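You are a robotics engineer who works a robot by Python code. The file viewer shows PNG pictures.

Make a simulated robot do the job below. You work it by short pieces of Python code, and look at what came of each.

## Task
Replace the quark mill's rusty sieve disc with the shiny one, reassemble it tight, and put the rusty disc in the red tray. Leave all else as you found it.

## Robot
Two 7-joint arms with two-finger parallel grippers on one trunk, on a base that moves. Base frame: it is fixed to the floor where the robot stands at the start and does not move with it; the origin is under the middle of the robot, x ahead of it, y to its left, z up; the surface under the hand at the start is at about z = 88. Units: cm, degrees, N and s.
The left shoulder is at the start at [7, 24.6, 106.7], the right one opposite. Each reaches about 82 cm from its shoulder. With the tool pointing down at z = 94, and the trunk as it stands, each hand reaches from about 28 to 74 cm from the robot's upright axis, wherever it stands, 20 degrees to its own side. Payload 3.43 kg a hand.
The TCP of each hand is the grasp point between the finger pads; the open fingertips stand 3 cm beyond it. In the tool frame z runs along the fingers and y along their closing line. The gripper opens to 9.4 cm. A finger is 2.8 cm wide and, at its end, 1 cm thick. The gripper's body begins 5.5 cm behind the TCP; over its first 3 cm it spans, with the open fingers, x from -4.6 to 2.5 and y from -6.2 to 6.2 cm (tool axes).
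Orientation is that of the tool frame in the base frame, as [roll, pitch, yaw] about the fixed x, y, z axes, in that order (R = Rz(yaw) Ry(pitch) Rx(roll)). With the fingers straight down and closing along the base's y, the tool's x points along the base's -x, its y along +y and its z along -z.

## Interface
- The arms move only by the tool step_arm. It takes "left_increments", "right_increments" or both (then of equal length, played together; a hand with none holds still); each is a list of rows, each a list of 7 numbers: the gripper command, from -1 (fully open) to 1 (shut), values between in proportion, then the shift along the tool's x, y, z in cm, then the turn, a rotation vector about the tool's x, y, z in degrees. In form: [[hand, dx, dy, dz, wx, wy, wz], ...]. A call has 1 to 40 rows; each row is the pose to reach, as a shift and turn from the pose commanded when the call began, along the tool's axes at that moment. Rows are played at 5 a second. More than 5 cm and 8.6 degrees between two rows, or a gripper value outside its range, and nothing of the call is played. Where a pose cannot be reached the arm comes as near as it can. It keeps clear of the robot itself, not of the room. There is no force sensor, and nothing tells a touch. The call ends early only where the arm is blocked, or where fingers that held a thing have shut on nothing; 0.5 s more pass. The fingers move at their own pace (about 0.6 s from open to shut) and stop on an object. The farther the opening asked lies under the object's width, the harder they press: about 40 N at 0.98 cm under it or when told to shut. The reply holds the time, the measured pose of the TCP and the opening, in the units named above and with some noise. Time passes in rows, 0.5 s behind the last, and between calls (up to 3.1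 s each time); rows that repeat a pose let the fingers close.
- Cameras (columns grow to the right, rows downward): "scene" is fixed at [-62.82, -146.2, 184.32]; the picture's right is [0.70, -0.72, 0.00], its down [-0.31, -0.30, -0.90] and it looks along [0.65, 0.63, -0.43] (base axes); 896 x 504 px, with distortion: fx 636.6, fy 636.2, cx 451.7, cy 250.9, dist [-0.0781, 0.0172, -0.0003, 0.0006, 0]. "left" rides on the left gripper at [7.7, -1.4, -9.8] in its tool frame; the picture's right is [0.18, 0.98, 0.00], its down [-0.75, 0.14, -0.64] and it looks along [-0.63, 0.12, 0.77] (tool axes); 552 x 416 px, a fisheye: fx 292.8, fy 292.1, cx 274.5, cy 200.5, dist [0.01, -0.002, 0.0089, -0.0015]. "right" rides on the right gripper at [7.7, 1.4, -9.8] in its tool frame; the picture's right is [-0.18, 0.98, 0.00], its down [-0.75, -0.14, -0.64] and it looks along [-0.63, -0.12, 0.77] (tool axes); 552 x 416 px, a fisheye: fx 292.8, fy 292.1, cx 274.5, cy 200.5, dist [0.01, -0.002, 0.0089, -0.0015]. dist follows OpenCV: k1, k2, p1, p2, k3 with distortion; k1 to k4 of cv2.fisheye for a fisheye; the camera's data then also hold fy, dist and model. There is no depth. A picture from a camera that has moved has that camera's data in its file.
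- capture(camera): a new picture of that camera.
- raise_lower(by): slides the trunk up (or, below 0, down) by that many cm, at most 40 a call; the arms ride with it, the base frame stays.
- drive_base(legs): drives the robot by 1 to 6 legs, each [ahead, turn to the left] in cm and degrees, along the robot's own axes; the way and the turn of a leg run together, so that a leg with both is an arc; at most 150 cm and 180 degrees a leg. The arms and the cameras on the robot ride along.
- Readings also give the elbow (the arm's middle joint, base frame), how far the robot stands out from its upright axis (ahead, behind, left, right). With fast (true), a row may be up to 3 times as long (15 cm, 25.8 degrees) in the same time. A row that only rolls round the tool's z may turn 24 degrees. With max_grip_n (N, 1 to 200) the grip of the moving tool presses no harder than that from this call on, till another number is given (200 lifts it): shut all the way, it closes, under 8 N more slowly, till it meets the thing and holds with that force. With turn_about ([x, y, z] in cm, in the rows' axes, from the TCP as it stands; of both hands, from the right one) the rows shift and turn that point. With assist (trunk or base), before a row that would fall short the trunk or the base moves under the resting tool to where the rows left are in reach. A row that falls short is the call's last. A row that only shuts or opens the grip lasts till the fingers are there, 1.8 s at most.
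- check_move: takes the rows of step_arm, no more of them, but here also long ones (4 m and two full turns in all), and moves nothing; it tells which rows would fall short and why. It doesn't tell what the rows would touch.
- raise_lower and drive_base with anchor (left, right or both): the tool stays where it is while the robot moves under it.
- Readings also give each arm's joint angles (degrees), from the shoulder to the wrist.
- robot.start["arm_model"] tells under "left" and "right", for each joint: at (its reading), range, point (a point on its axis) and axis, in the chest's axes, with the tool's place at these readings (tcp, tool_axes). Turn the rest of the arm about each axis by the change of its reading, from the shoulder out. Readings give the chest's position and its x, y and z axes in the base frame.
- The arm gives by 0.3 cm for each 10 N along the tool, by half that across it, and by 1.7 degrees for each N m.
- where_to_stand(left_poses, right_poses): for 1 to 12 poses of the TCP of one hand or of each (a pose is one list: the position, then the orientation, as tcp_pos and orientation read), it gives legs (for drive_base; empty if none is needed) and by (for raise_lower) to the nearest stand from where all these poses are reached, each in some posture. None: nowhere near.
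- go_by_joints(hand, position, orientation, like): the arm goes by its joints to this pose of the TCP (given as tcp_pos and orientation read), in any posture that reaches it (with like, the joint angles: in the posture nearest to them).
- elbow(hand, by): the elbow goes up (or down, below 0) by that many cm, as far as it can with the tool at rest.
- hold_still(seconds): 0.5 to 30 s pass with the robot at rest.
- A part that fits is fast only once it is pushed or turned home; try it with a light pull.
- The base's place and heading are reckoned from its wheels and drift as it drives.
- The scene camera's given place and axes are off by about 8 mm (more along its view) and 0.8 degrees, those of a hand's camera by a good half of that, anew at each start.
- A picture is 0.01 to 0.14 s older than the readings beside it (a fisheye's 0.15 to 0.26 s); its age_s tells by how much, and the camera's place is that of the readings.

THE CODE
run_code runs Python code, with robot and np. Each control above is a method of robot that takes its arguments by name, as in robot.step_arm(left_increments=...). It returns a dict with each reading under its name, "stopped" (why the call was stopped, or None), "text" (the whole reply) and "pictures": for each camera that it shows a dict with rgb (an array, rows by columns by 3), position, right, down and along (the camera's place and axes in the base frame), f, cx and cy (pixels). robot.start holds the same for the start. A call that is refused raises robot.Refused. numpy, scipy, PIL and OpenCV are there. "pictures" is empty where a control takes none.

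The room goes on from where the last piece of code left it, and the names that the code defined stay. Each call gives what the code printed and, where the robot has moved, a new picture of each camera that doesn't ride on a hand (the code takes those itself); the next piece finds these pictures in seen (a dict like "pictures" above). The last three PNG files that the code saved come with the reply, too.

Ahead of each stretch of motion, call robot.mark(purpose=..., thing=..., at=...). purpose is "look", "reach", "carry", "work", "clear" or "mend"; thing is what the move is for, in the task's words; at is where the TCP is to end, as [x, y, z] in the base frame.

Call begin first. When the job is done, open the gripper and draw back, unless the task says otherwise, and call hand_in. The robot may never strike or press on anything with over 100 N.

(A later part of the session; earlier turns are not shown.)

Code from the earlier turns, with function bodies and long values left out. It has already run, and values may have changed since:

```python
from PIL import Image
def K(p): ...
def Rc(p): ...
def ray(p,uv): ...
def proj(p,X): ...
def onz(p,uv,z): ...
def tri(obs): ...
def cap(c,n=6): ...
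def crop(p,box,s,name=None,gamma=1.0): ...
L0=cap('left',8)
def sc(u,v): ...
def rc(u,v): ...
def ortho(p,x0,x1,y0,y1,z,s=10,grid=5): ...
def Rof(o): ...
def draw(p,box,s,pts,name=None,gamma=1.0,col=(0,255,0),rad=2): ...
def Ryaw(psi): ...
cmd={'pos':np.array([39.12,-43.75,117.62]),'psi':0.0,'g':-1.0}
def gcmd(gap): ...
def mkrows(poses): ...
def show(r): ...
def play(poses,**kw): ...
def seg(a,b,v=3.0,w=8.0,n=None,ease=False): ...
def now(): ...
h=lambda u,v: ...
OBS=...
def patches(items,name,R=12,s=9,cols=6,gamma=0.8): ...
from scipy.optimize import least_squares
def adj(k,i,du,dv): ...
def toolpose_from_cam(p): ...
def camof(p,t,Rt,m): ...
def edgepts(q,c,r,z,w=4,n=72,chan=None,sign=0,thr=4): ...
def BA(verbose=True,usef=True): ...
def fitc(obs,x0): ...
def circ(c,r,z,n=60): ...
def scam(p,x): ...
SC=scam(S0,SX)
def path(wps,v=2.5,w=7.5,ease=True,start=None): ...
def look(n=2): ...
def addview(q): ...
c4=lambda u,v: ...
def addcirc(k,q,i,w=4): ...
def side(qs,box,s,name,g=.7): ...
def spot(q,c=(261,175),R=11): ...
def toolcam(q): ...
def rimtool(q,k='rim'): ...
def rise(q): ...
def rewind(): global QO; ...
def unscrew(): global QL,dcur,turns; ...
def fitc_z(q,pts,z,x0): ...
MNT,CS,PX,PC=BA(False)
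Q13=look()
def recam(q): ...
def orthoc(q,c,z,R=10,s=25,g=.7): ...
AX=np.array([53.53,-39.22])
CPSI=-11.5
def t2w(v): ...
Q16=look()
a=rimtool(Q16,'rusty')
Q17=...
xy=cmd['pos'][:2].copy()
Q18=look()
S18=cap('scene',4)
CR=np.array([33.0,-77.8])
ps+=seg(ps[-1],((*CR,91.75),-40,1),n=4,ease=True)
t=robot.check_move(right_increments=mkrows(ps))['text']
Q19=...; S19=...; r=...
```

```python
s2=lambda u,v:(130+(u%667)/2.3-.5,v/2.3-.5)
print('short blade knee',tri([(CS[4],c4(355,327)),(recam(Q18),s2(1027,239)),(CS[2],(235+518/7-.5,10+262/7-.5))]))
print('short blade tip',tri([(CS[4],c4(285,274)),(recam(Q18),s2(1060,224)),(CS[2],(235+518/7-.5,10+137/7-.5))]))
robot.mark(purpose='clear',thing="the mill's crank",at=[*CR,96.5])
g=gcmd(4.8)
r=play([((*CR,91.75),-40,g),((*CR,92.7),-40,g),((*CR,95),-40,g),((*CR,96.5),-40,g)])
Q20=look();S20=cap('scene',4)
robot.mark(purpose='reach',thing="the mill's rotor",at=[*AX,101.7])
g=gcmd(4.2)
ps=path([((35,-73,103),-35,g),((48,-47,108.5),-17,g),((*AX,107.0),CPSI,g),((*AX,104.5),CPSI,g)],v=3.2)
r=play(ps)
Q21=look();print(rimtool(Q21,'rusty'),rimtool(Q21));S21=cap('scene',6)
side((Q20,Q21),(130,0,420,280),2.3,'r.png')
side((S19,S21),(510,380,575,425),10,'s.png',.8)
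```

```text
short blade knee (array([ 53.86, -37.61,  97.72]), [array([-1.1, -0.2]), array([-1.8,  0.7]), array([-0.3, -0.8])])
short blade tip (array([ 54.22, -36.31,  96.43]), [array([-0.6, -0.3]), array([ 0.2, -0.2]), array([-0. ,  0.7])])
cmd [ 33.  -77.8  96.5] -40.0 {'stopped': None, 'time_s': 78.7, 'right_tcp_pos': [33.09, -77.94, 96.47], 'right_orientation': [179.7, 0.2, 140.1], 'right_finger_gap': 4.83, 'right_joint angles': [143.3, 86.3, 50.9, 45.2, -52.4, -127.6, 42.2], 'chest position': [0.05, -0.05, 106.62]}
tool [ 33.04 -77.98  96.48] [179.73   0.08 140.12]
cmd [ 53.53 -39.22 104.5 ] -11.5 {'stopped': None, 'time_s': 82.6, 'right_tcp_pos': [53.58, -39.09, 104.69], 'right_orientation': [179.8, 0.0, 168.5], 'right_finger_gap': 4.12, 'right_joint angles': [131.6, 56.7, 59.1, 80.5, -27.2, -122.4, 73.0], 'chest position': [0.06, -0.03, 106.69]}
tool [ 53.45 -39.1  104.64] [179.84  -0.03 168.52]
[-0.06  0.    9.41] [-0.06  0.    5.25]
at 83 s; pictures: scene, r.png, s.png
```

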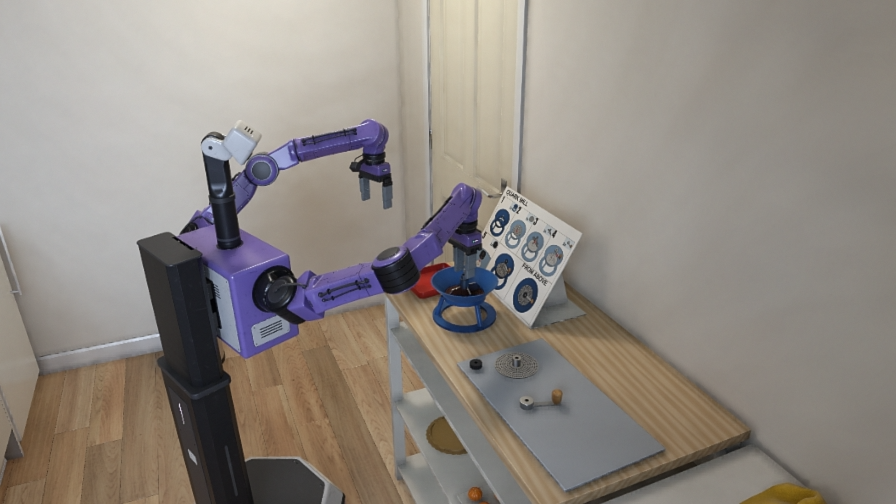

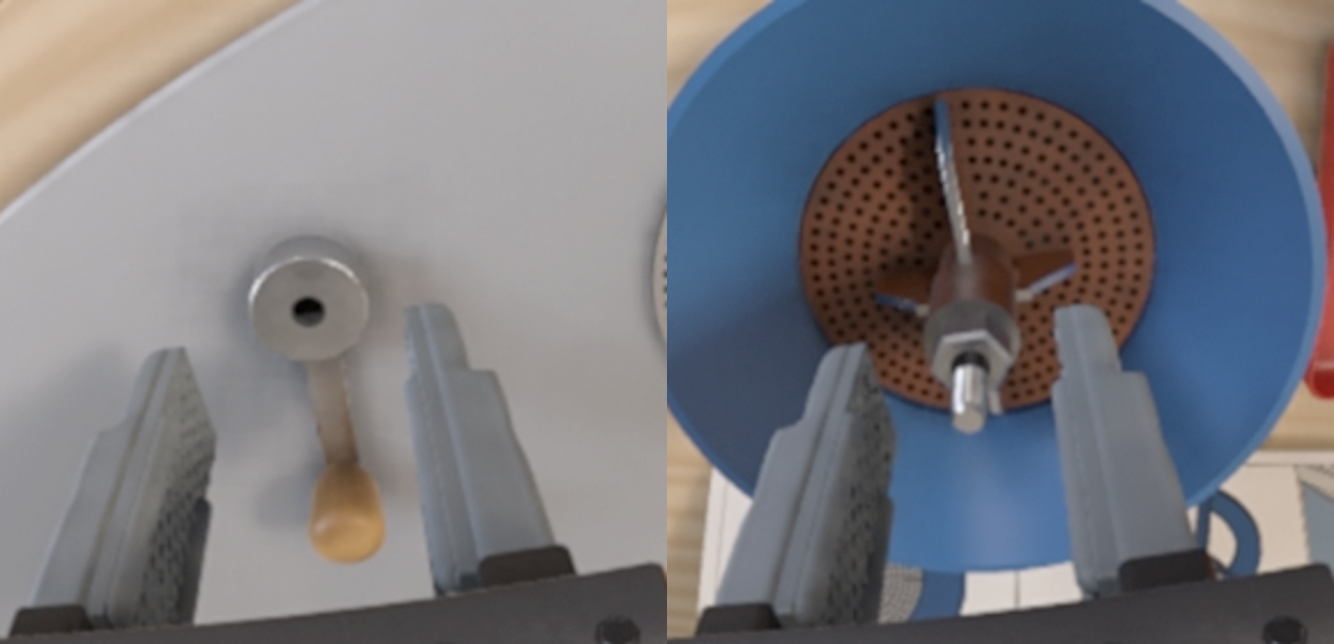

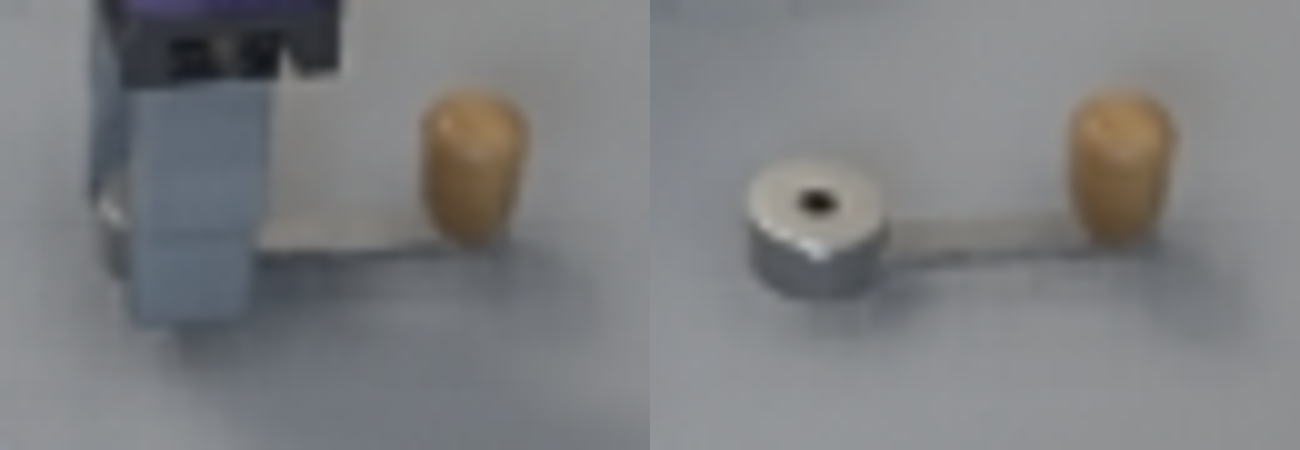

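```python
xy=cmd['pos'][:2]+t2w([-.05,0])
r=play(seg(now(),((*xy,101.3),CPSI,gcmd(3.8)),n=4,ease=True)+[((*xy,101.3),CPSI,1)])
Q22=look();print(rimtool(Q22,'rusty'),rimtool(Q22))
if not r['stopped'] and 2.1<r['right_finger_gap']<2.9:
    RO=np.array([34.3,-69.0])
    robot.mark(purpose='carry',thing="the mill's rotor, to the mat",at=[*RO,94.7])
    r=play(seg(now(),((*xy,110.8),CPSI,1),n=10,ease=True))
    Q23=look();print(rimtool(Q23,'rusty'),rimtool(Q23));S23=cap('scene',4)
    side((Q22,Q23),(130,0,420,280),2.3,'r.png');crop(S23,(435,235,500,305),14,'s.png',.6)
```

```text
cmd [ 53.58 -39.23 101.3 ] -11.5 {'stopped': None, 'time_s': 84.7, 'right_tcp_pos': [53.6, -38.98, 101.32], 'right_orientation': [179.7, -0.1, 168.4], 'right_finger_gap': 2.3, 'right_joint angles': [129.2, 58.5, 58.3, 83.2, -31.8, -116.9, 70.7], 'chest position': [0.07, -0.05, 106.69]}
tool [ 53.54 -39.05 101.35] [179.74  -0.14 168.41]
[ 0.02 -0.03  6.13] [ 0.01 -0.02  1.95]
cmd [ 53.58 -39.23 110.8 ] -11.5 {'stopped': None, 'time_s': 87.2, 'right_tcp_pos': [53.6, -39.22, 110.94], 'right_orientation': [179.7, -0.1, 168.4], 'right_finger_gap': 2.3, 'right_joint angles': [136.2, 51.1, 58.7, 71.9, -17.2, -132.4, 76.2], 'chest position': [0.07, -0.06, 106.63]}
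tool [ 53.57 -39.16 110.85] [179.72  -0.13 168.42]
[-0.02 -0.05 15.52] [-0.03 -0.04 11.39]
at 87 s; pictures: scene, r.png, s.png
```

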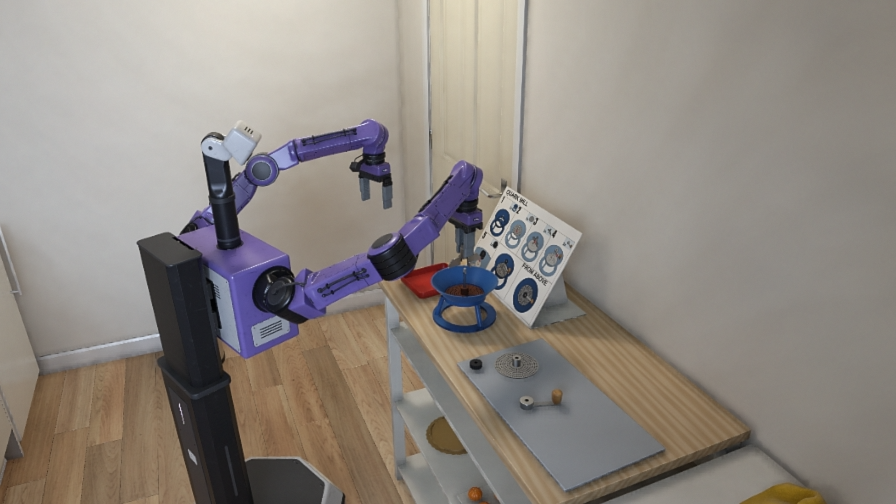

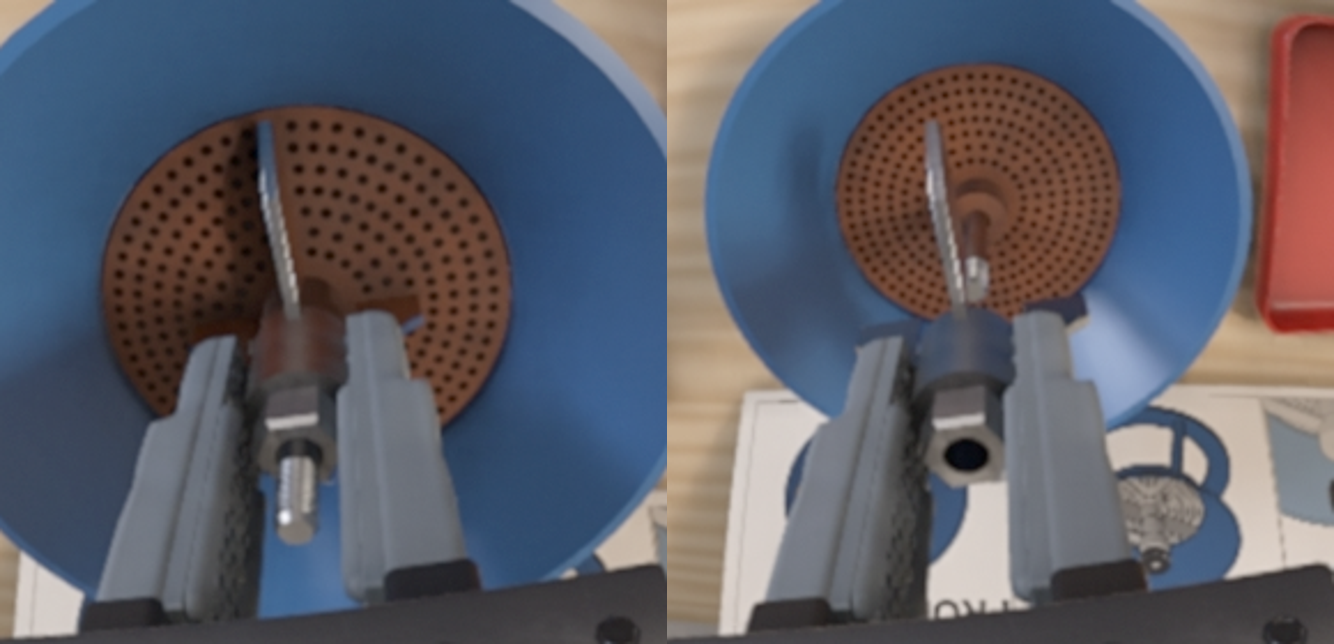

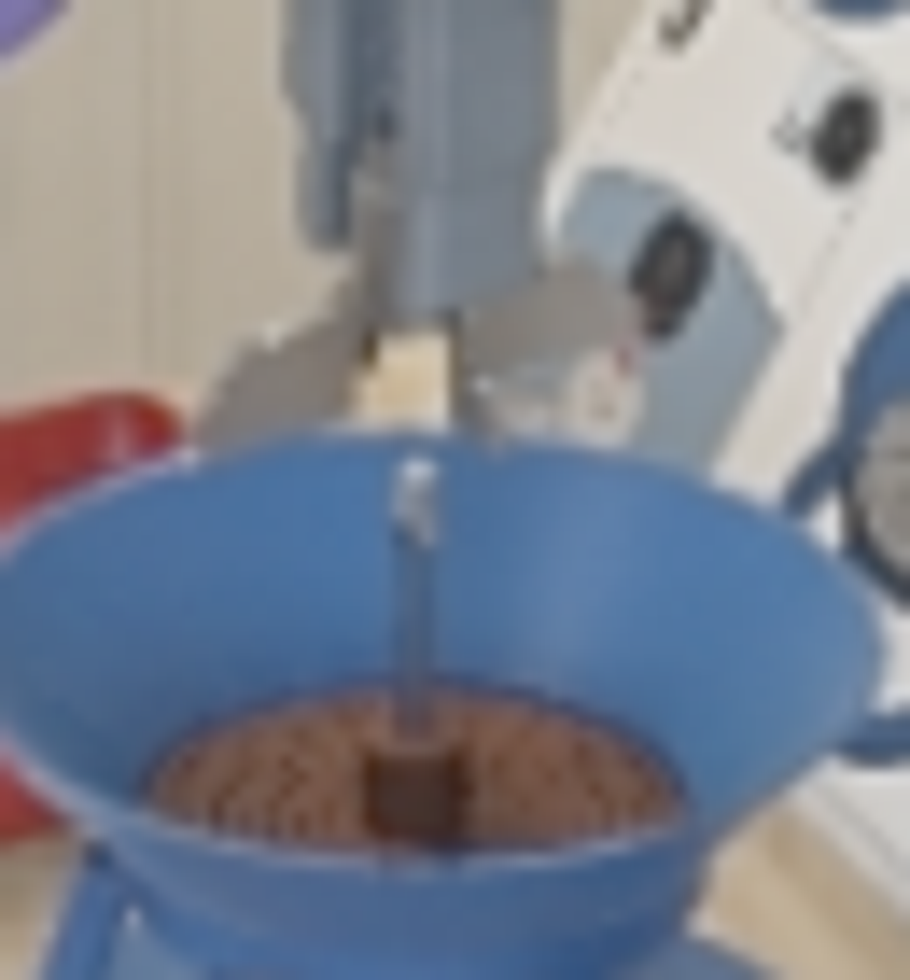

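```python
ps=path([((46,-51,110.3),-30,1),((35.3,-67.3,101.5),-57,1),((*RO,97.3),-60,1)],v=3.2)
ps+=seg(ps[-1],((*RO,94.6),-60,1),n=4,ease=True)
r=play(ps);print(r['right_elbow'])
Q24=look();S24=cap('scene',4)
crop(Q24,(0,0,552,416),2,'r.png',.8);crop(S24,(460,340,560,420),10,'s.png',.6)
```

```text
cmd [ 34.3 -69.   94.6] -60.0 {'stopped': None, 'time_s': 91.6, 'right_tcp_pos': [34.31, -68.96, 94.73], 'right_orientation': [179.8, -0.1, 120.2], 'right_finger_gap': 2.3, 'right_joint angles': [146.0, 101.3, 57.6, 77.0, -49.7, -141.8, 91.2], 'chest position': [0.04, -0.05, 106.61]}
[6.56, -53.48, 103.04]
tool [ 34.34 -68.98  94.73] [179.81  -0.12 120.14]
at 92 s; pictures: scene, r.png, s.png
```

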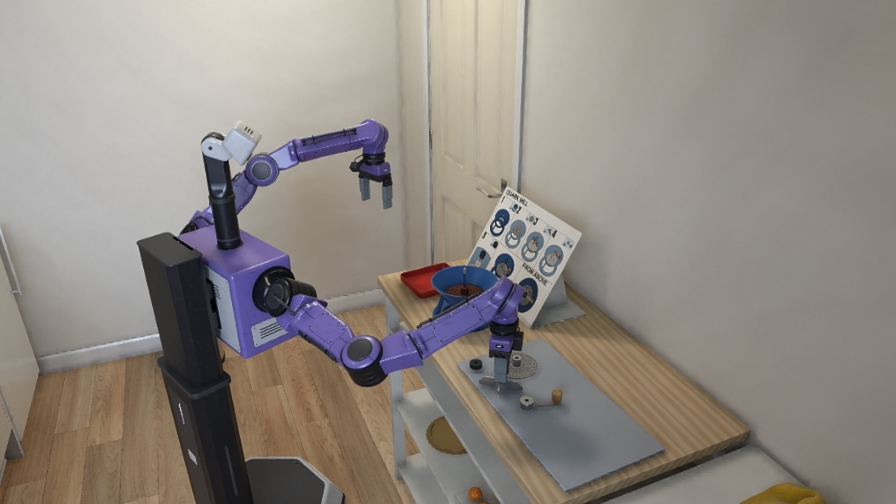

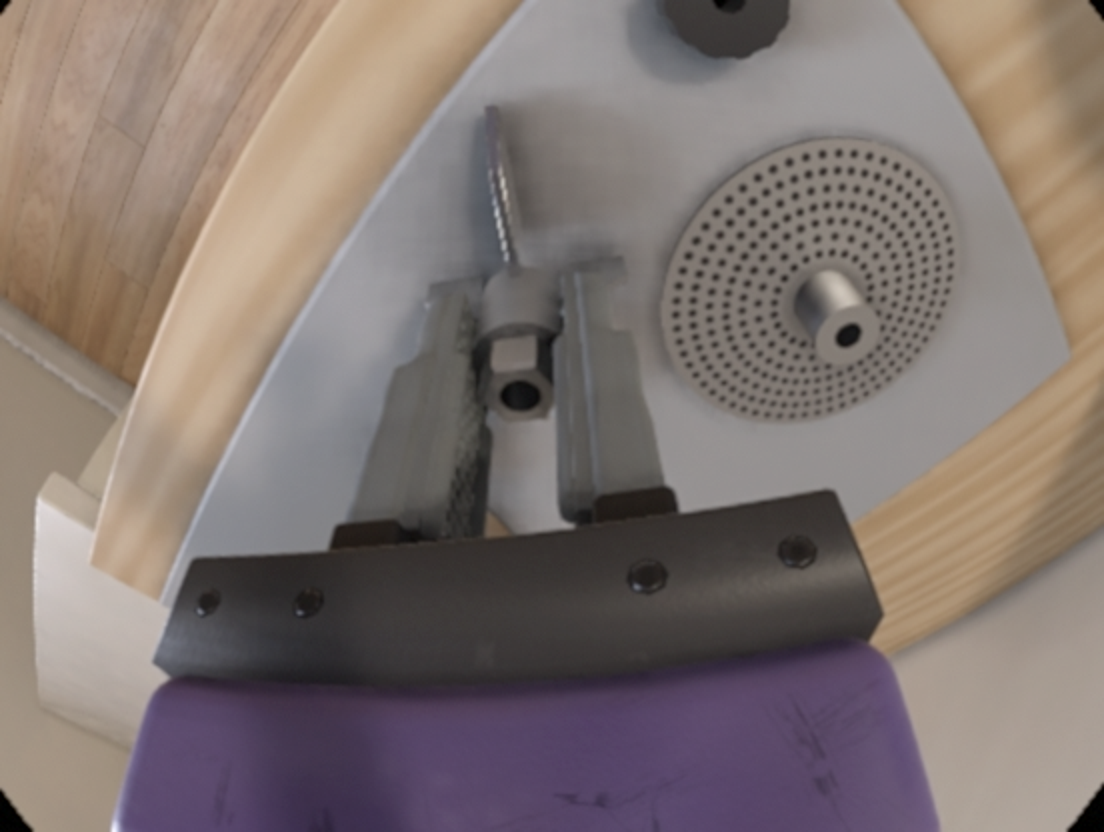

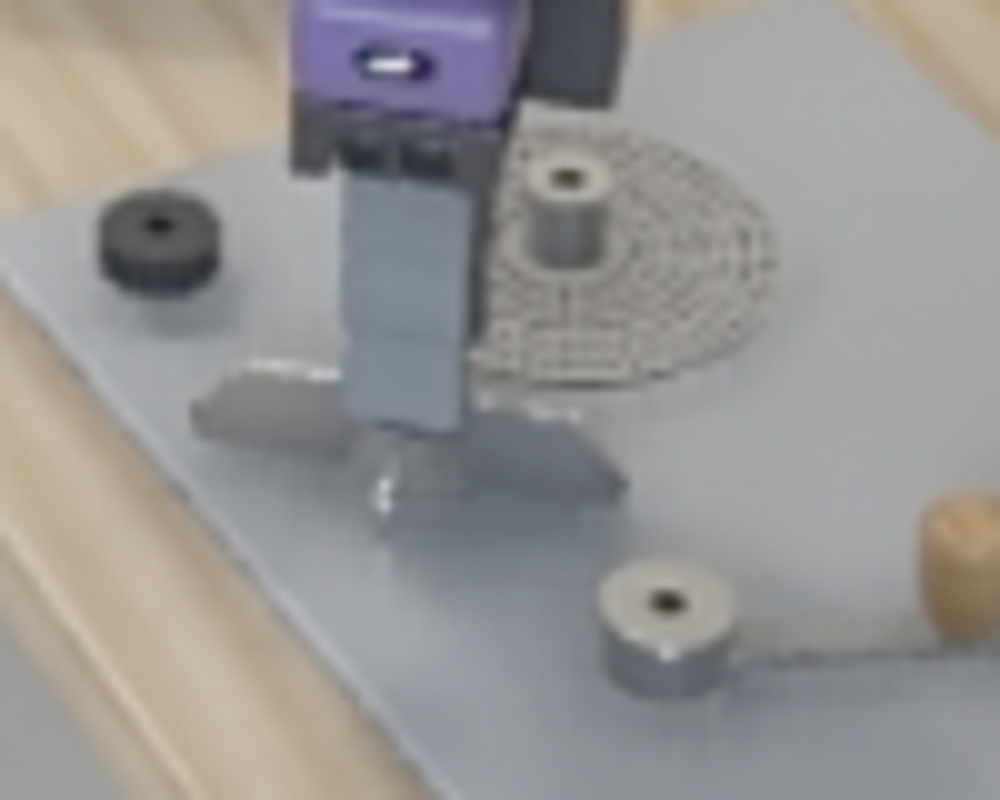

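```python
robot.mark(purpose='clear',thing="the mill's rotor",at=[*RO,99.5])
g=gcmd(4.0)
r=play([((*RO,94.55),-60,g),((*RO,95.5),-60,g),((*RO,98),-60,g),((*RO,99.5),-60,g)])
Q25=look()
robot.mark(purpose='reach',thing="the rusty sieve disc",at=[*AX,98.8])
ps=path([((37,-65,104.5),-50,g),((48,-47,108.5),-20,g),((*AX,107.0),CPSI,g),((*AX,102),CPSI,g)],v=3.2)
r=play(ps)
Q26=look();print(rimtool(Q26,'rusty'),rimtool(Q26))
side((Q25,Q26),(130,0,420,280),2.3,'r.png')
Image.fromarray(np.hstack([ortho(q,45,80,-32,0,90.2,14) for q in(CS[0],L0,recam(Q23))])).save('o.png')
print(tri([(CS[0],h(893,418)),(CS[1],h(1046,88)),(SC,(370+305/4-.5,170+371/4-.5))]))
print(tri([(CS[0],h(826,239)),(SC,(370+203/4-.5,170+493/4-.5)),(recam(Q23),s2(1280,20))]))
```

```text
cmd [ 34.3 -69.   99.5] -60.0 {'stopped': None, 'time_s': 93.2, 'right_tcp_pos': [34.46, -69.22, 99.47], 'right_orientation': [179.8, -0.1, 120.2], 'right_finger_gap': 4.02, 'right_joint angles': [143.9, 96.8, 63.9, 73.7, -40.0, -152.4, 99.0], 'chest position': [0.05, -0.06, 106.6]}
tool [ 34.39 -69.13  99.37] [179.79  -0.11 120.13]
cmd [ 53.53 -39.22 102.  ] -11.5 {'stopped': None, 'time_s': 96.7, 'right_tcp_pos': [53.32, -39.2, 102.01], 'right_orientation': [179.9, 0.1, 168.5], 'right_finger_gap': 4.02, 'right_joint angles': [123.0, 60.5, 68.6, 83.4, -32.3, -123.3, 75.4], 'chest position': [0.08, -0.01, 106.64]}
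tool [ 53.37 -39.17 102.01] [179.84   0.09 168.44]
[-0.18  0.06  6.89] [-0.18  0.07  2.71]
(array([ 70.83, -14.69,  90.35]), [array([-0.8,  1.2]), array([ 0.1, -1.2]), array([-0.3,  0.2])])
(array([ 50.73, -24.  ,  90.61]), [array([1.7, 2.3]), array([0.6, 0.7]), array([-1.2, -3. ])])
at 97 s; pictures: scene, r.png, o.png
```

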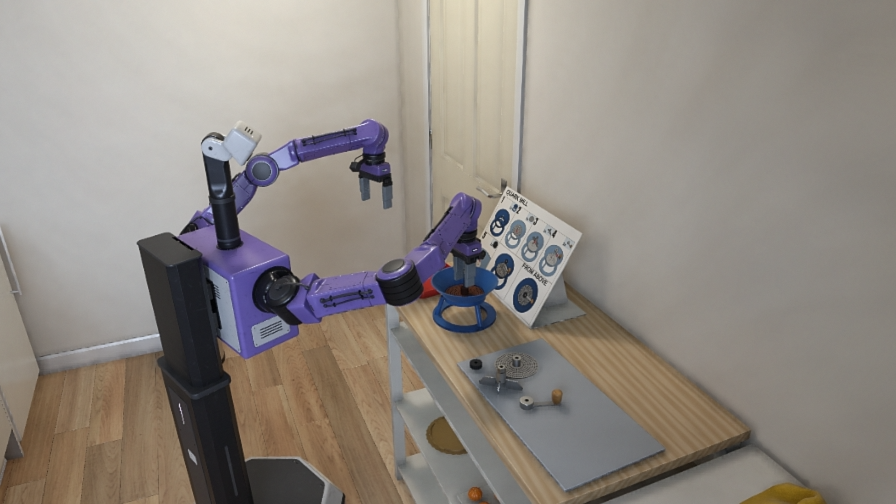

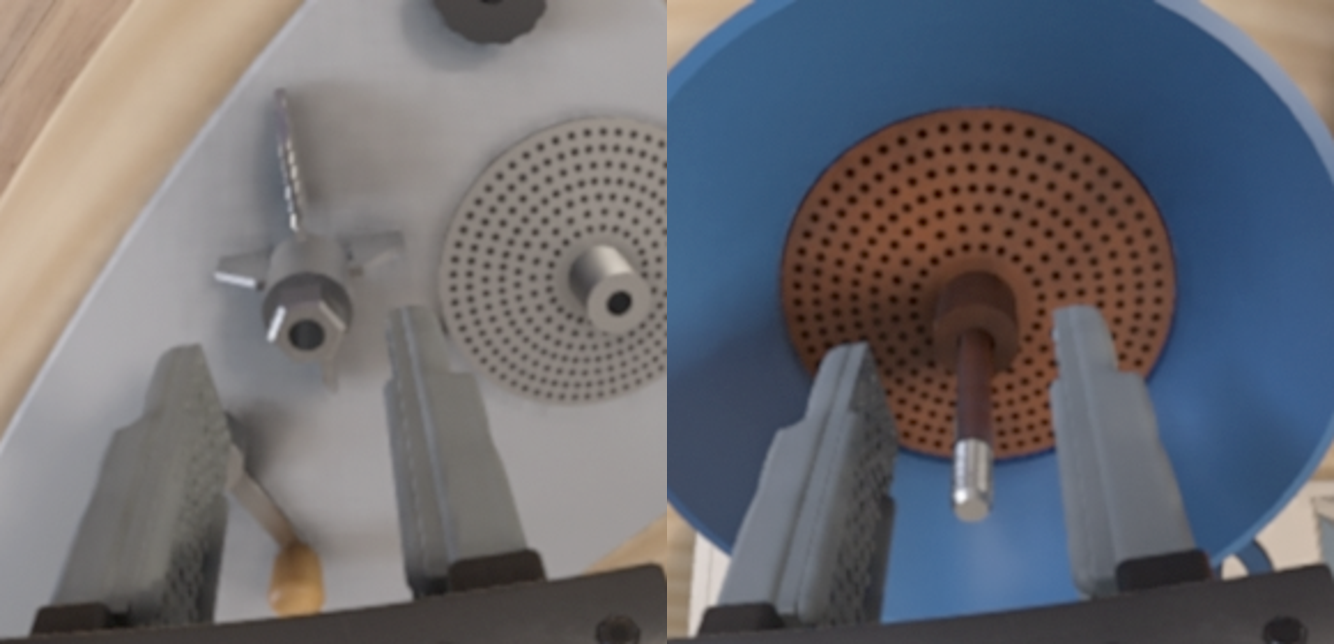

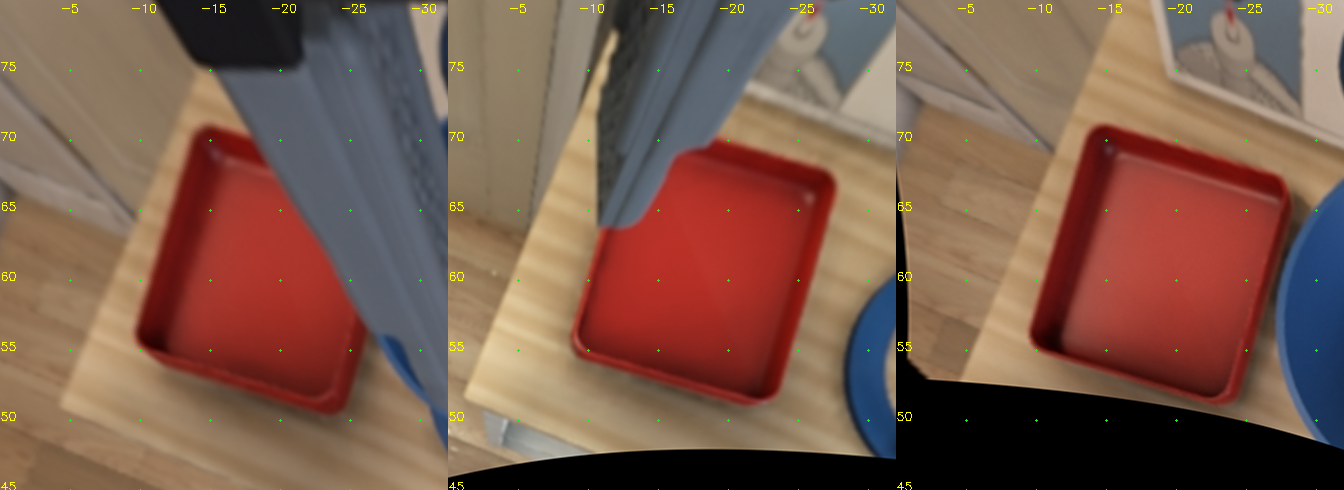

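```python
xy=cmd['pos'][:2]+.6*t2w([-.18,.06])
r=play(seg(now(),((*xy,98.8),CPSI,gcmd(3.6)),n=4,ease=True)+[((*xy,98.8),CPSI,1)])
Q27=look();a=rimtool(Q27,'rusty');print(a,rimtool(Q27))
if not r['stopped'] and 1.8<r['right_finger_gap']<2.7:
    TR=np.array([60.8,-18.9])
    robot.mark(purpose='carry',thing="the rusty sieve disc, to the red tray",at=[*TR,92.4])
    r=play(seg(now(),((*xy,108.8),CPSI,1),n=11,ease=True))
    Q28=look();print(rimtool(Q28));S28=cap('scene',4)
    side((Q27,Q28),(130,0,420,280),2.3,'r.png');crop(S28,(425,235,505,340),10,'s.png',.6)
```

```text
cmd [ 53.64 -39.21  98.8 ] -11.5 {'stopped': None, 'time_s': 98.5, 'right_tcp_pos': [53.54, -39.27, 98.93], 'right_orientation': [179.9, 0.0, 168.5], 'right_finger_gap': 2.14, 'right_joint angles': [120.1, 61.6, 67.8, 85.1, -36.8, -117.7, 72.6], 'chest position': [0.08, -0.01, 106.64]}
tool [ 53.54 -39.22  98.84] [179.86  -0.01 168.47]
[0.01 0.   3.61] [-0.9   4.71 -9.93]
cmd [ 53.64 -39.21 108.8 ] -11.5 {'stopped': None, 'time_s': 101.2, 'right_tcp_pos': [53.67, -39.36, 108.87], 'right_orientation': [179.8, 0.0, 168.5], 'right_finger_gap': 2.12, 'right_joint angles': [128.8, 54.7, 68.3, 74.7, -21.7, -134.3, 79.8], 'chest position': [0.12, 0.02, 106.67]}
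tool [ 53.69 -39.31 108.86] [179.73  -0.02 168.5 ]
[ 0.09 -0.04  9.41]
at 101 s; pictures: scene, r.png, s.png
```

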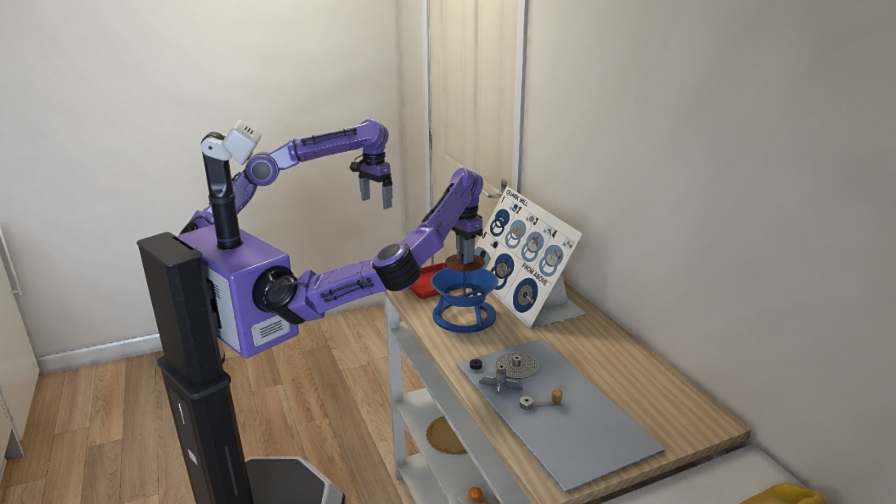

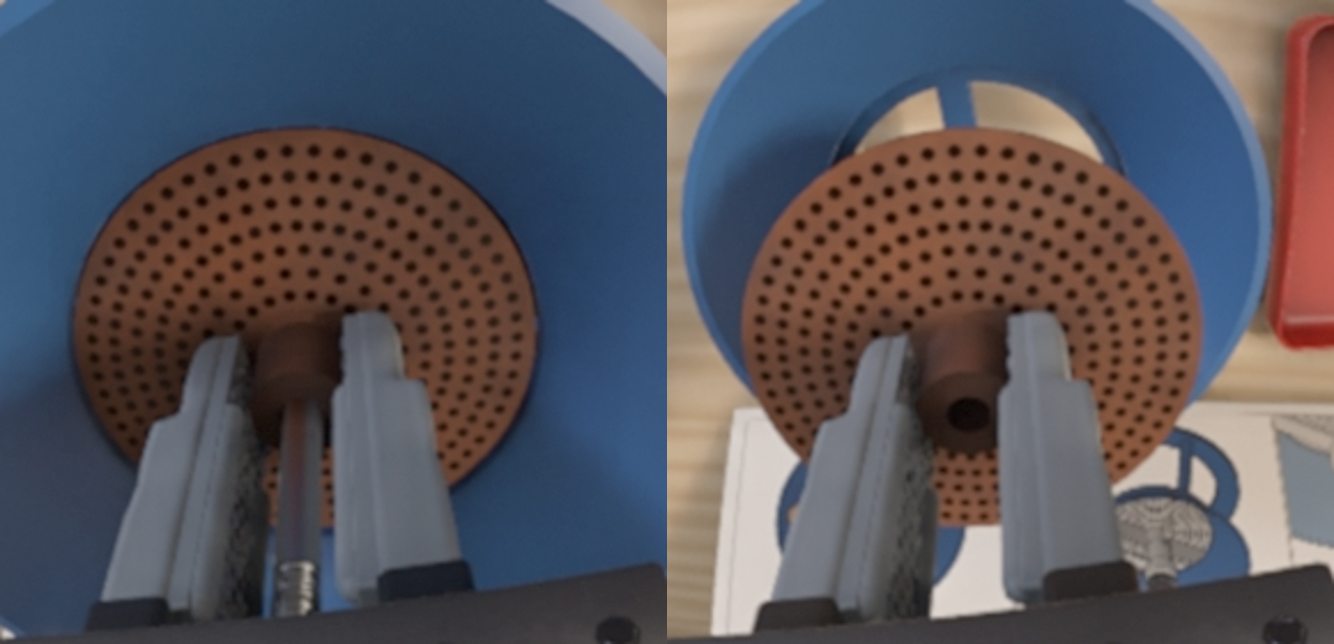

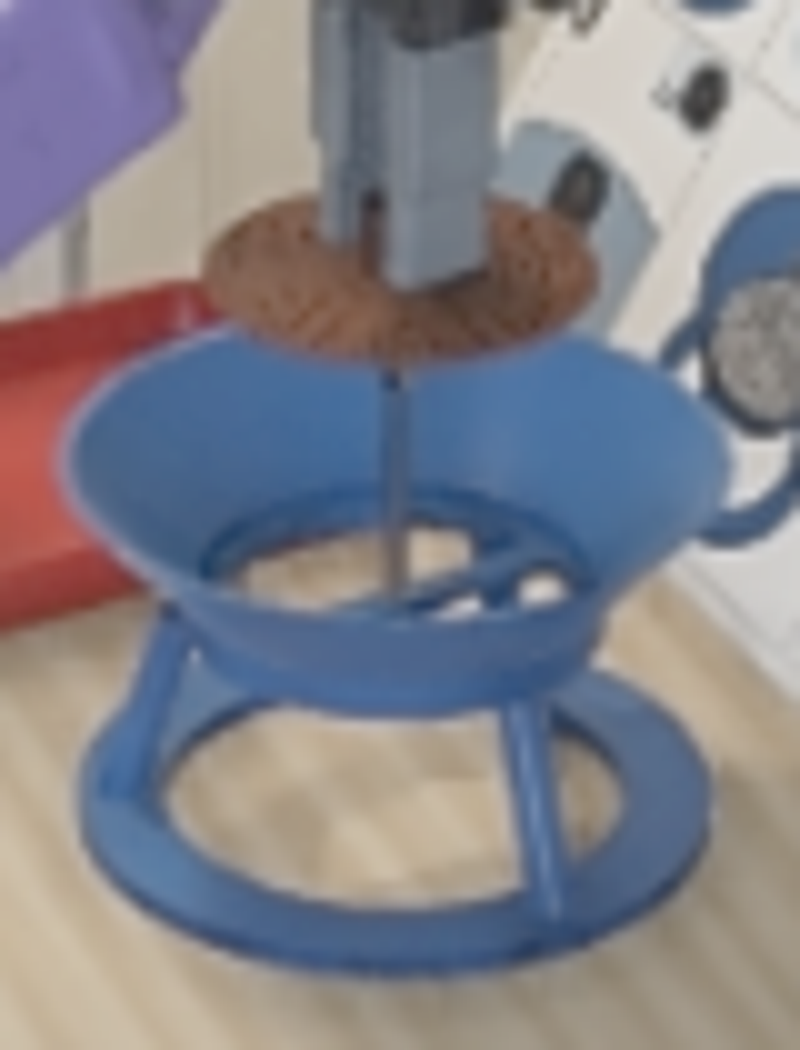

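```python
ps=path([((58.6,-25.5,108.0),-14,1),((60.6,-19.5,101.5),-16,1),((*TR,95.5),-16,1)],v=3.0)
t=robot.check_move(right_increments=mkrows(ps+[((*TR,92.3),-16,1)]))['text'];print(t,len(ps))
if t.startswith('every'):
    r=play(ps);print(r['right_elbow'])
    Q29=look();L29=cap('left',2)
    Image.fromarray(ortho(Q29,45,80,-35,0,90.3,20)).save('o.png')
    crop(L29,(0,0,300,250),3,'l.png')
```

```text
every row is in reach 11
cmd [ 60.8 -18.9  95.5] -16.0 {'stopped': None, 'time_s': 104.0, 'right_tcp_pos': [60.79, -18.87, 95.61], 'right_orientation': [179.9, 0.0, 164.2], 'right_finger_gap': 2.12, 'right_joint angles': [110.6, 29.7, 69.7, 69.7, -36.4, -105.7, 85.7], 'chest position': [0.12, 0.04, 106.62]}
[32.45, -36.48, 115.12]
tool [ 60.79 -18.83  95.56] [179.84  -0.03 164.15]
at 104 s; pictures: scene, o.png, l.png
```

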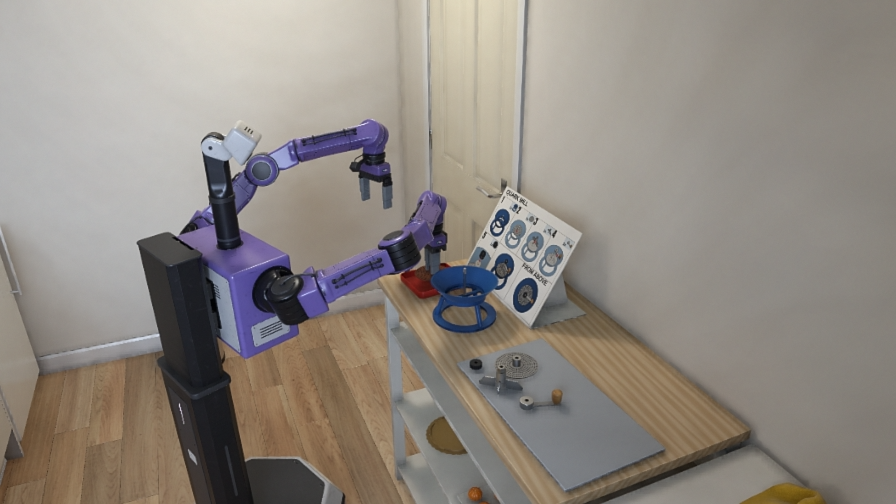

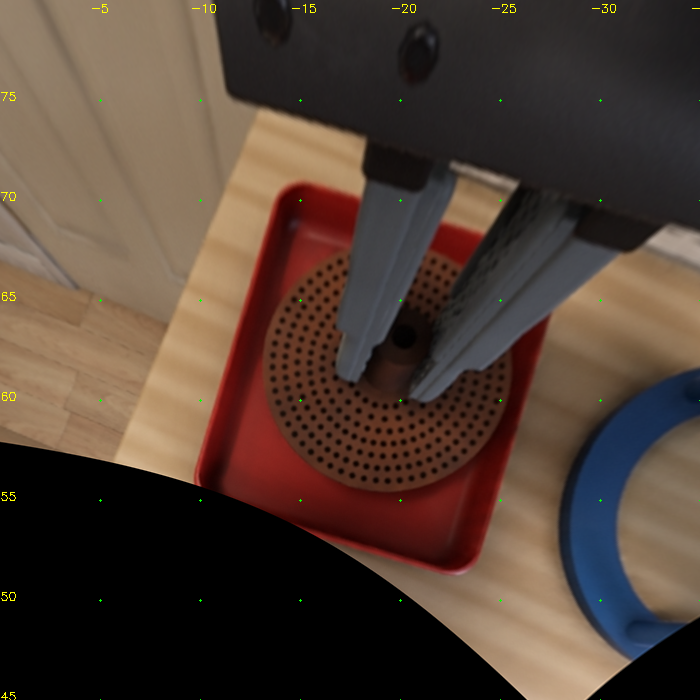

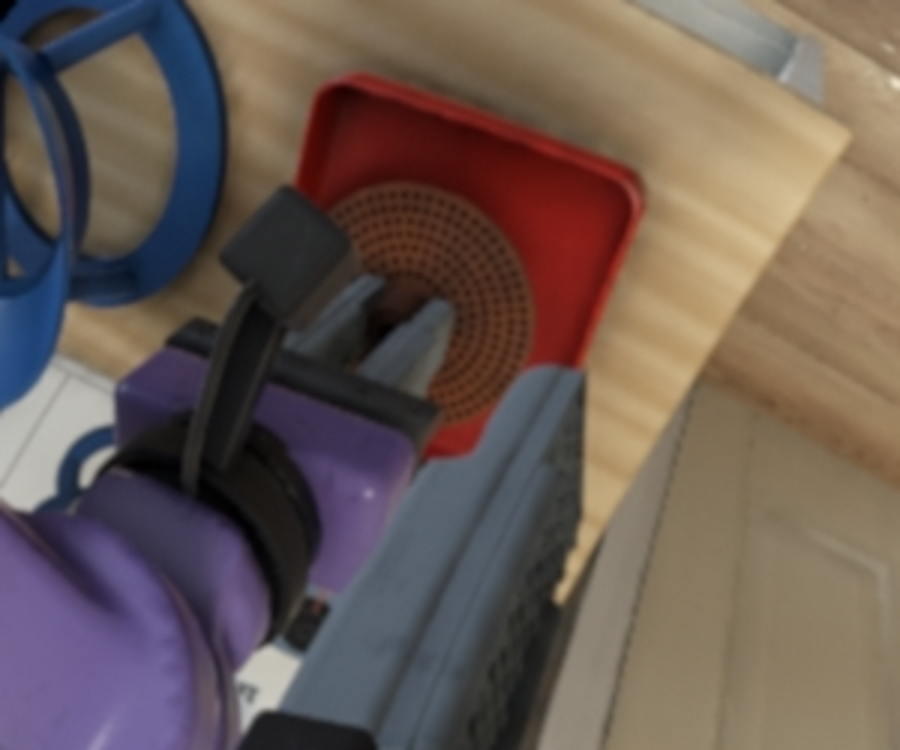

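```python
r=play(seg(now(),((*TR,92.3),-16,1),n=5,ease=True))
Q30=look()
crop(Q30,(0,0,552,416),2,'r.png',.8)
for q,uv in((Q13,h(152,123)),(Q19,h(1067,324)),(Q24,h(848,335)),(Q25,s2(619,301))):
    i=addview(q);OBS['hub'][i]=uv;c=PC['shiny'];qq=recam(q)
    print(onz(qq,[uv],91.2))
    pts=edgepts(qq,c,c[3],c[2],w=3,n=40,thr=2);P=onz(qq,pts,c[2]);d=np.hypot(*(P[:,:2]-c[:2]).T)-c[3]
MNT2,CS,PX2,PC2=BA(False);print(MNT,MNT2,PX2['hub'],PX2['spin'],PC2)
```

```text
cmd [ 60.8 -18.9  92.3] -16.0 {'stopped': None, 'time_s': 105.4, 'right_tcp_pos': [60.65, -19.11, 92.36], 'right_orientation': [179.9, 0.0, 164.2], 'right_finger_gap': 2.12, 'right_joint angles': [108.5, 30.3, 68.3, 71.4, -39.6, -101.0, 84.1], 'chest position': [0.13, 0.02, 106.62]}
tool [ 60.67 -18.92  92.4 ] [179.85  -0.05 164.13]
[[ 43.54 -66.17  91.2 ]]
[[ 43.46 -66.24  91.2 ]]
[[ 43.64 -66.14  91.2 ]]
[[ 43.72 -66.18  91.2 ]]
[ 0.49  0.67 -0.13 -0.39  0.54  0.31] [ 0.51  0.65 -0.15 -0.38  0.62  0.22] [ 43.69 -66.14  91.11] [ 53.53 -39.2  103.26] {'rim': array([ 53.52, -39.19,  99.36,   9.48]), 'rusty': array([ 53.53, -39.2 ,  95.23,   5.58]), 'nut': array([ 53.52, -39.24, 103.09,   1.61]), 'shiny': array([ 43.74, -66.1 ,  88.93,   5.55])}
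at 105 s; pictures: scene, r.png
```

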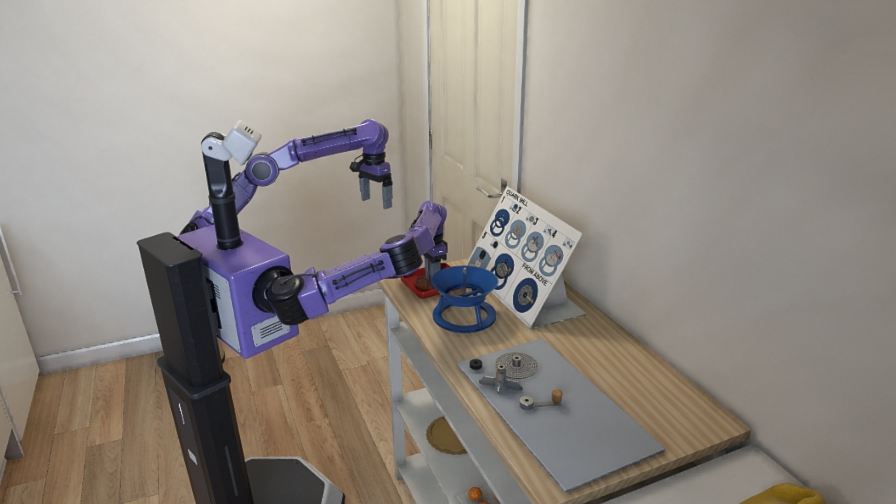

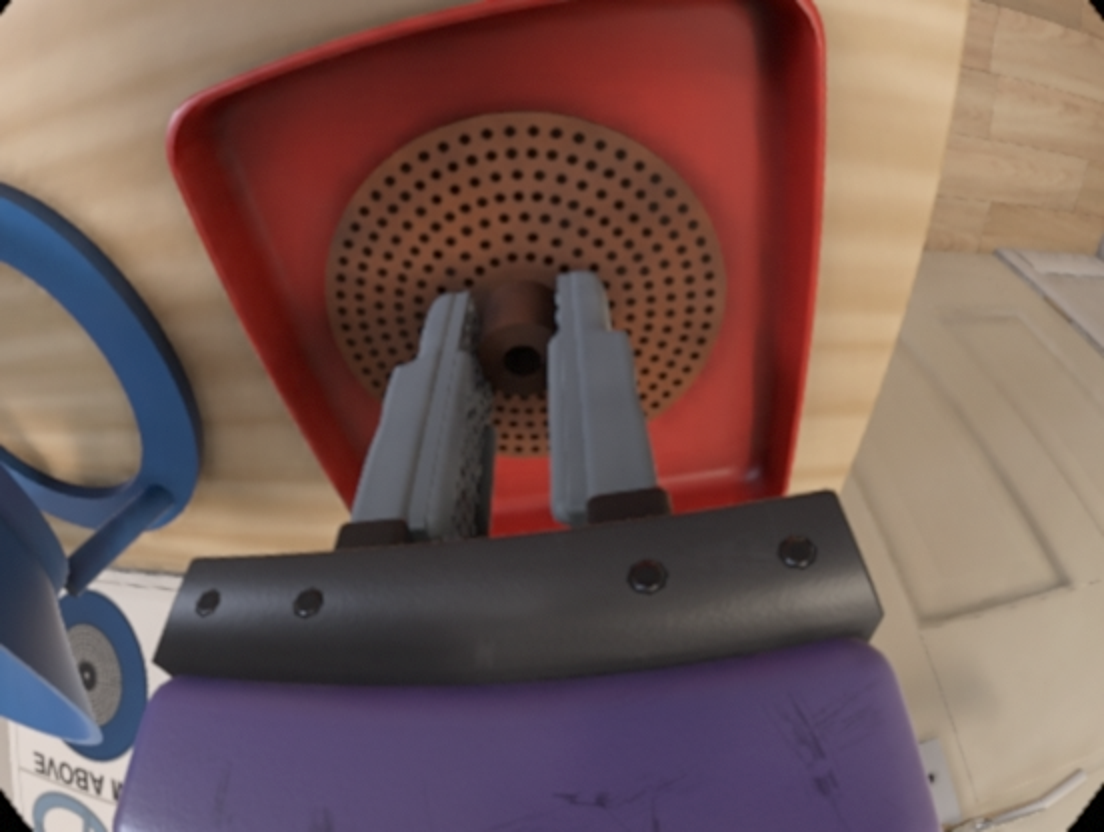

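```python
SH=np.array([43.69,-66.14])
robot.mark(purpose='clear',thing="the rusty sieve disc",at=[*TR,97])
g=gcmd(4.0)
r=play([((*TR,92.2),-16,g),((*TR,93.1),-16,g),((*TR,95.5),-16,g),((*TR,97.5),-16,g)])
Q31=look()
robot.mark(purpose='reach',thing="the shiny sieve disc",at=[*SH,92.55])
ps=path([((59.7,-22,105),-16,g),((55,-34,109.3),-18,g),((50.5,-47,109),-20,g),((44.8,-63.5,102),-24,g),((*SH,95.3),-25,g)],v=3.6)
r=play(ps);print(r['right_elbow'])
Q32=look()
def circtool(q,c,r,z,w=6,chan=None,sign=0,thr=3,n=120,ret=False):
    pts=edgepts(q,c,r,z,w=w,n=n,chan=chan,sign=sign,thr=thr);tc=toolcam(q)
    x=np.array([0,0,q['tp'][0][2]-z])
    f=lambda x,p:np.hypot(*(onz(tc,p,x[2])[:,:2]-x[:2]).T)-r
    x=least_squares(f,x,args=(pts,),loss='cauchy',f_scale=.08).x
    pts=pts[np.abs(f(x,pts))<.1];x=least_squares(f,x,args=(pts,),loss='cauchy',f_scale=.03).x
    return (x,pts) if ret else x
a,pts=circtool(Q32,SH,5.55,88.95,chan=[.5,0,-.5],sign=-1,thr=.8,ret=True);print(a,len(pts))
Image.fromarray(np.hstack([np.array(crop(Q31,(130,0,420,280),2.3)),draw(Q32,(130,0,420,280),2.3,np.vstack([pts,proj(toolcam(Q32),[0,0,a[2]-2.2])]),rad=1)])).save('r.png')
```

```text
cmd [ 60.8 -18.9  97.5] -16.0 {'stopped': None, 'time_s': 106.8, 'right_tcp_pos': [60.86, -19.02, 97.5], 'right_orientation': [179.9, 0.0, 164.2], 'right_finger_gap': 4.03, 'right_joint angles': [112.6, 29.1, 69.5, 68.5, -33.8, -108.1, 86.1], 'chest position': [-0.04, -0.02, 106.66]}
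tool [ 60.87 -18.95  97.44] [179.86  -0.05 164.14]
cmd [ 43.69 -66.14  95.3 ] -25.0 {'stopped': None, 'time_s': 111.1, 'right_tcp_pos': [43.63, -66.34, 95.43], 'right_orientation': [179.8, -0.1, 155.1], 'right_finger_gap': 4.03, 'right_joint angles': [125.9, 81.7, 61.4, 63.9, -46.4, -122.0, 48.0], 'chest position': [-0.05, -0.02, 106.7]}
[13.41, -52.81, 109.42]
tool [ 43.63 -66.31  95.45] [179.76  -0.14 155.11]
[-0.08  0.15  6.53] 73
at 111 s; pictures: scene, r.png
```

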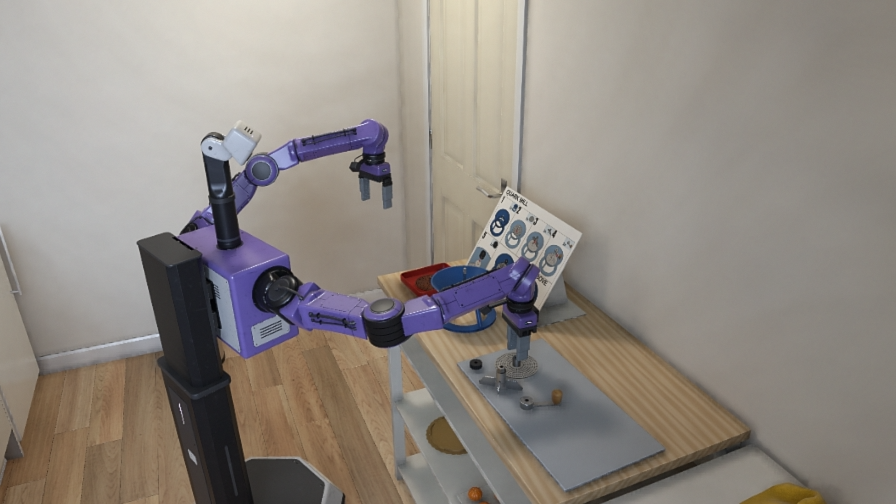

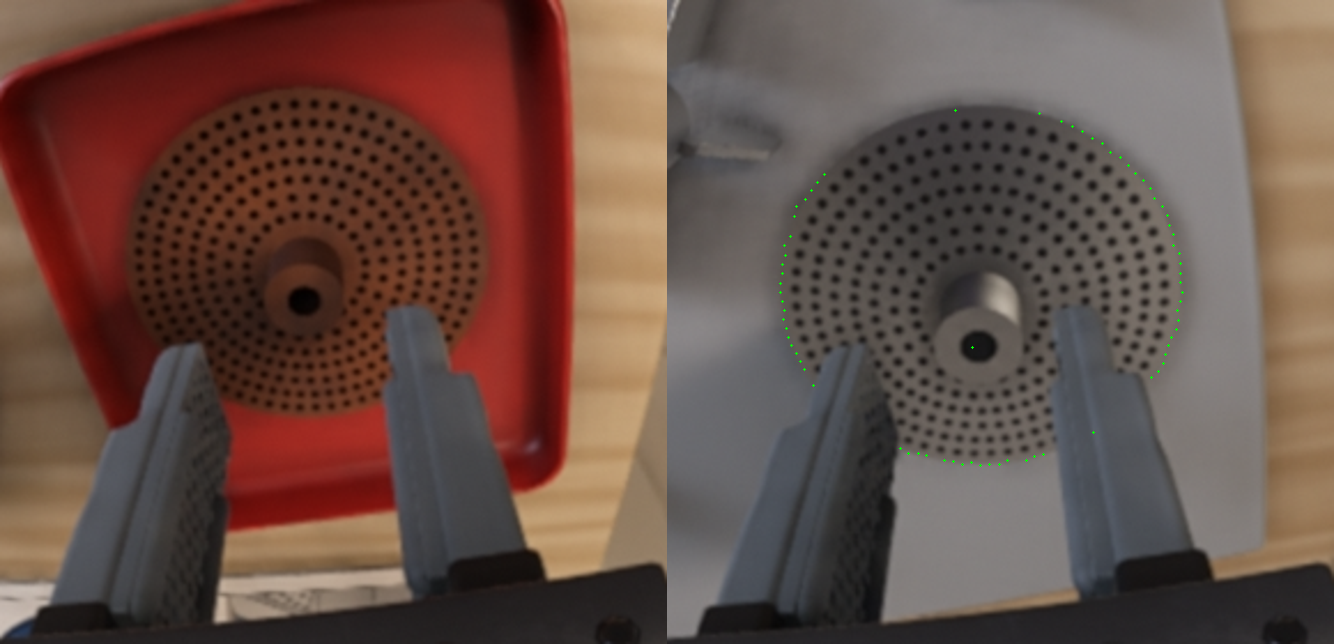

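```python
xy=cmd['pos'][:2]+.7*t2w([-.05,.15])
r=play(seg(now(),((*xy,92.5),-25,gcmd(3.6)),n=4,ease=True)+[((*xy,92.5),-25,1)])
Q33=look()
if not r['stopped'] and 1.8<r['right_finger_gap']<2.7:
    robot.mark(purpose='carry',thing="the shiny sieve disc, onto the mill's spindle",at=[*AX,98.8])
    A2=np.array([53.58,-39.2])
    ps=path([((*xy,98),-25,1),((45.5,-61,106),-22,1),((51.5,-44.5,109.3),-14,1),((*A2,108.6),CPSI,1),((*A2,107.8),CPSI,1)],v=3.0)
    r=play(ps);print(r['right_elbow'])
    Q34=look();print(rimtool(Q34));S34=cap('scene',4)
    side((Q28,Q33,Q34),(150,30,380,250),2,'r.png');crop(Q34,(130,0,420,280),4,'r2.png',.7);crop(S34,(425,235,505,340),10,'s.png',.6)
```

```text
cmd [ 43.77 -66.06  92.5 ] -25.0 {'stopped': None, 'time_s': 113.1, 'right_tcp_pos': [43.65, -66.21, 92.56], 'right_orientation': [-180.0, 0.2, 155.0], 'right_finger_gap': 2.1, 'right_joint angles': [123.7, 83.0, 59.7, 66.0, -49.2, -115.8, 45.5], 'chest position': [-0.06, -0.02, 106.7]}
tool [ 43.68 -66.14  92.53] [-179.99    0.12  155.04]
cmd [ 53.58 -39.2  107.8 ] -11.5 {'stopped': None, 'time_s': 116.6, 'right_tcp_pos': [53.61, -39.23, 107.9], 'right_orientation': [179.9, 0.0, 168.7], 'right_finger_gap': 2.09, 'right_joint angles': [128.0, 55.6, 68.5, 76.2, -23.3, -132.8, 79.2], 'chest position': [-0.02, -0.02, 106.7]}
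[22.2, -46.89, 117.18]
tool [ 53.55 -39.15 107.93] [179.84  -0.03 168.6 ]
[ 0.04 -0.01  8.52]
at 117 s; pictures: scene, r.png, r2.png, s.png
```

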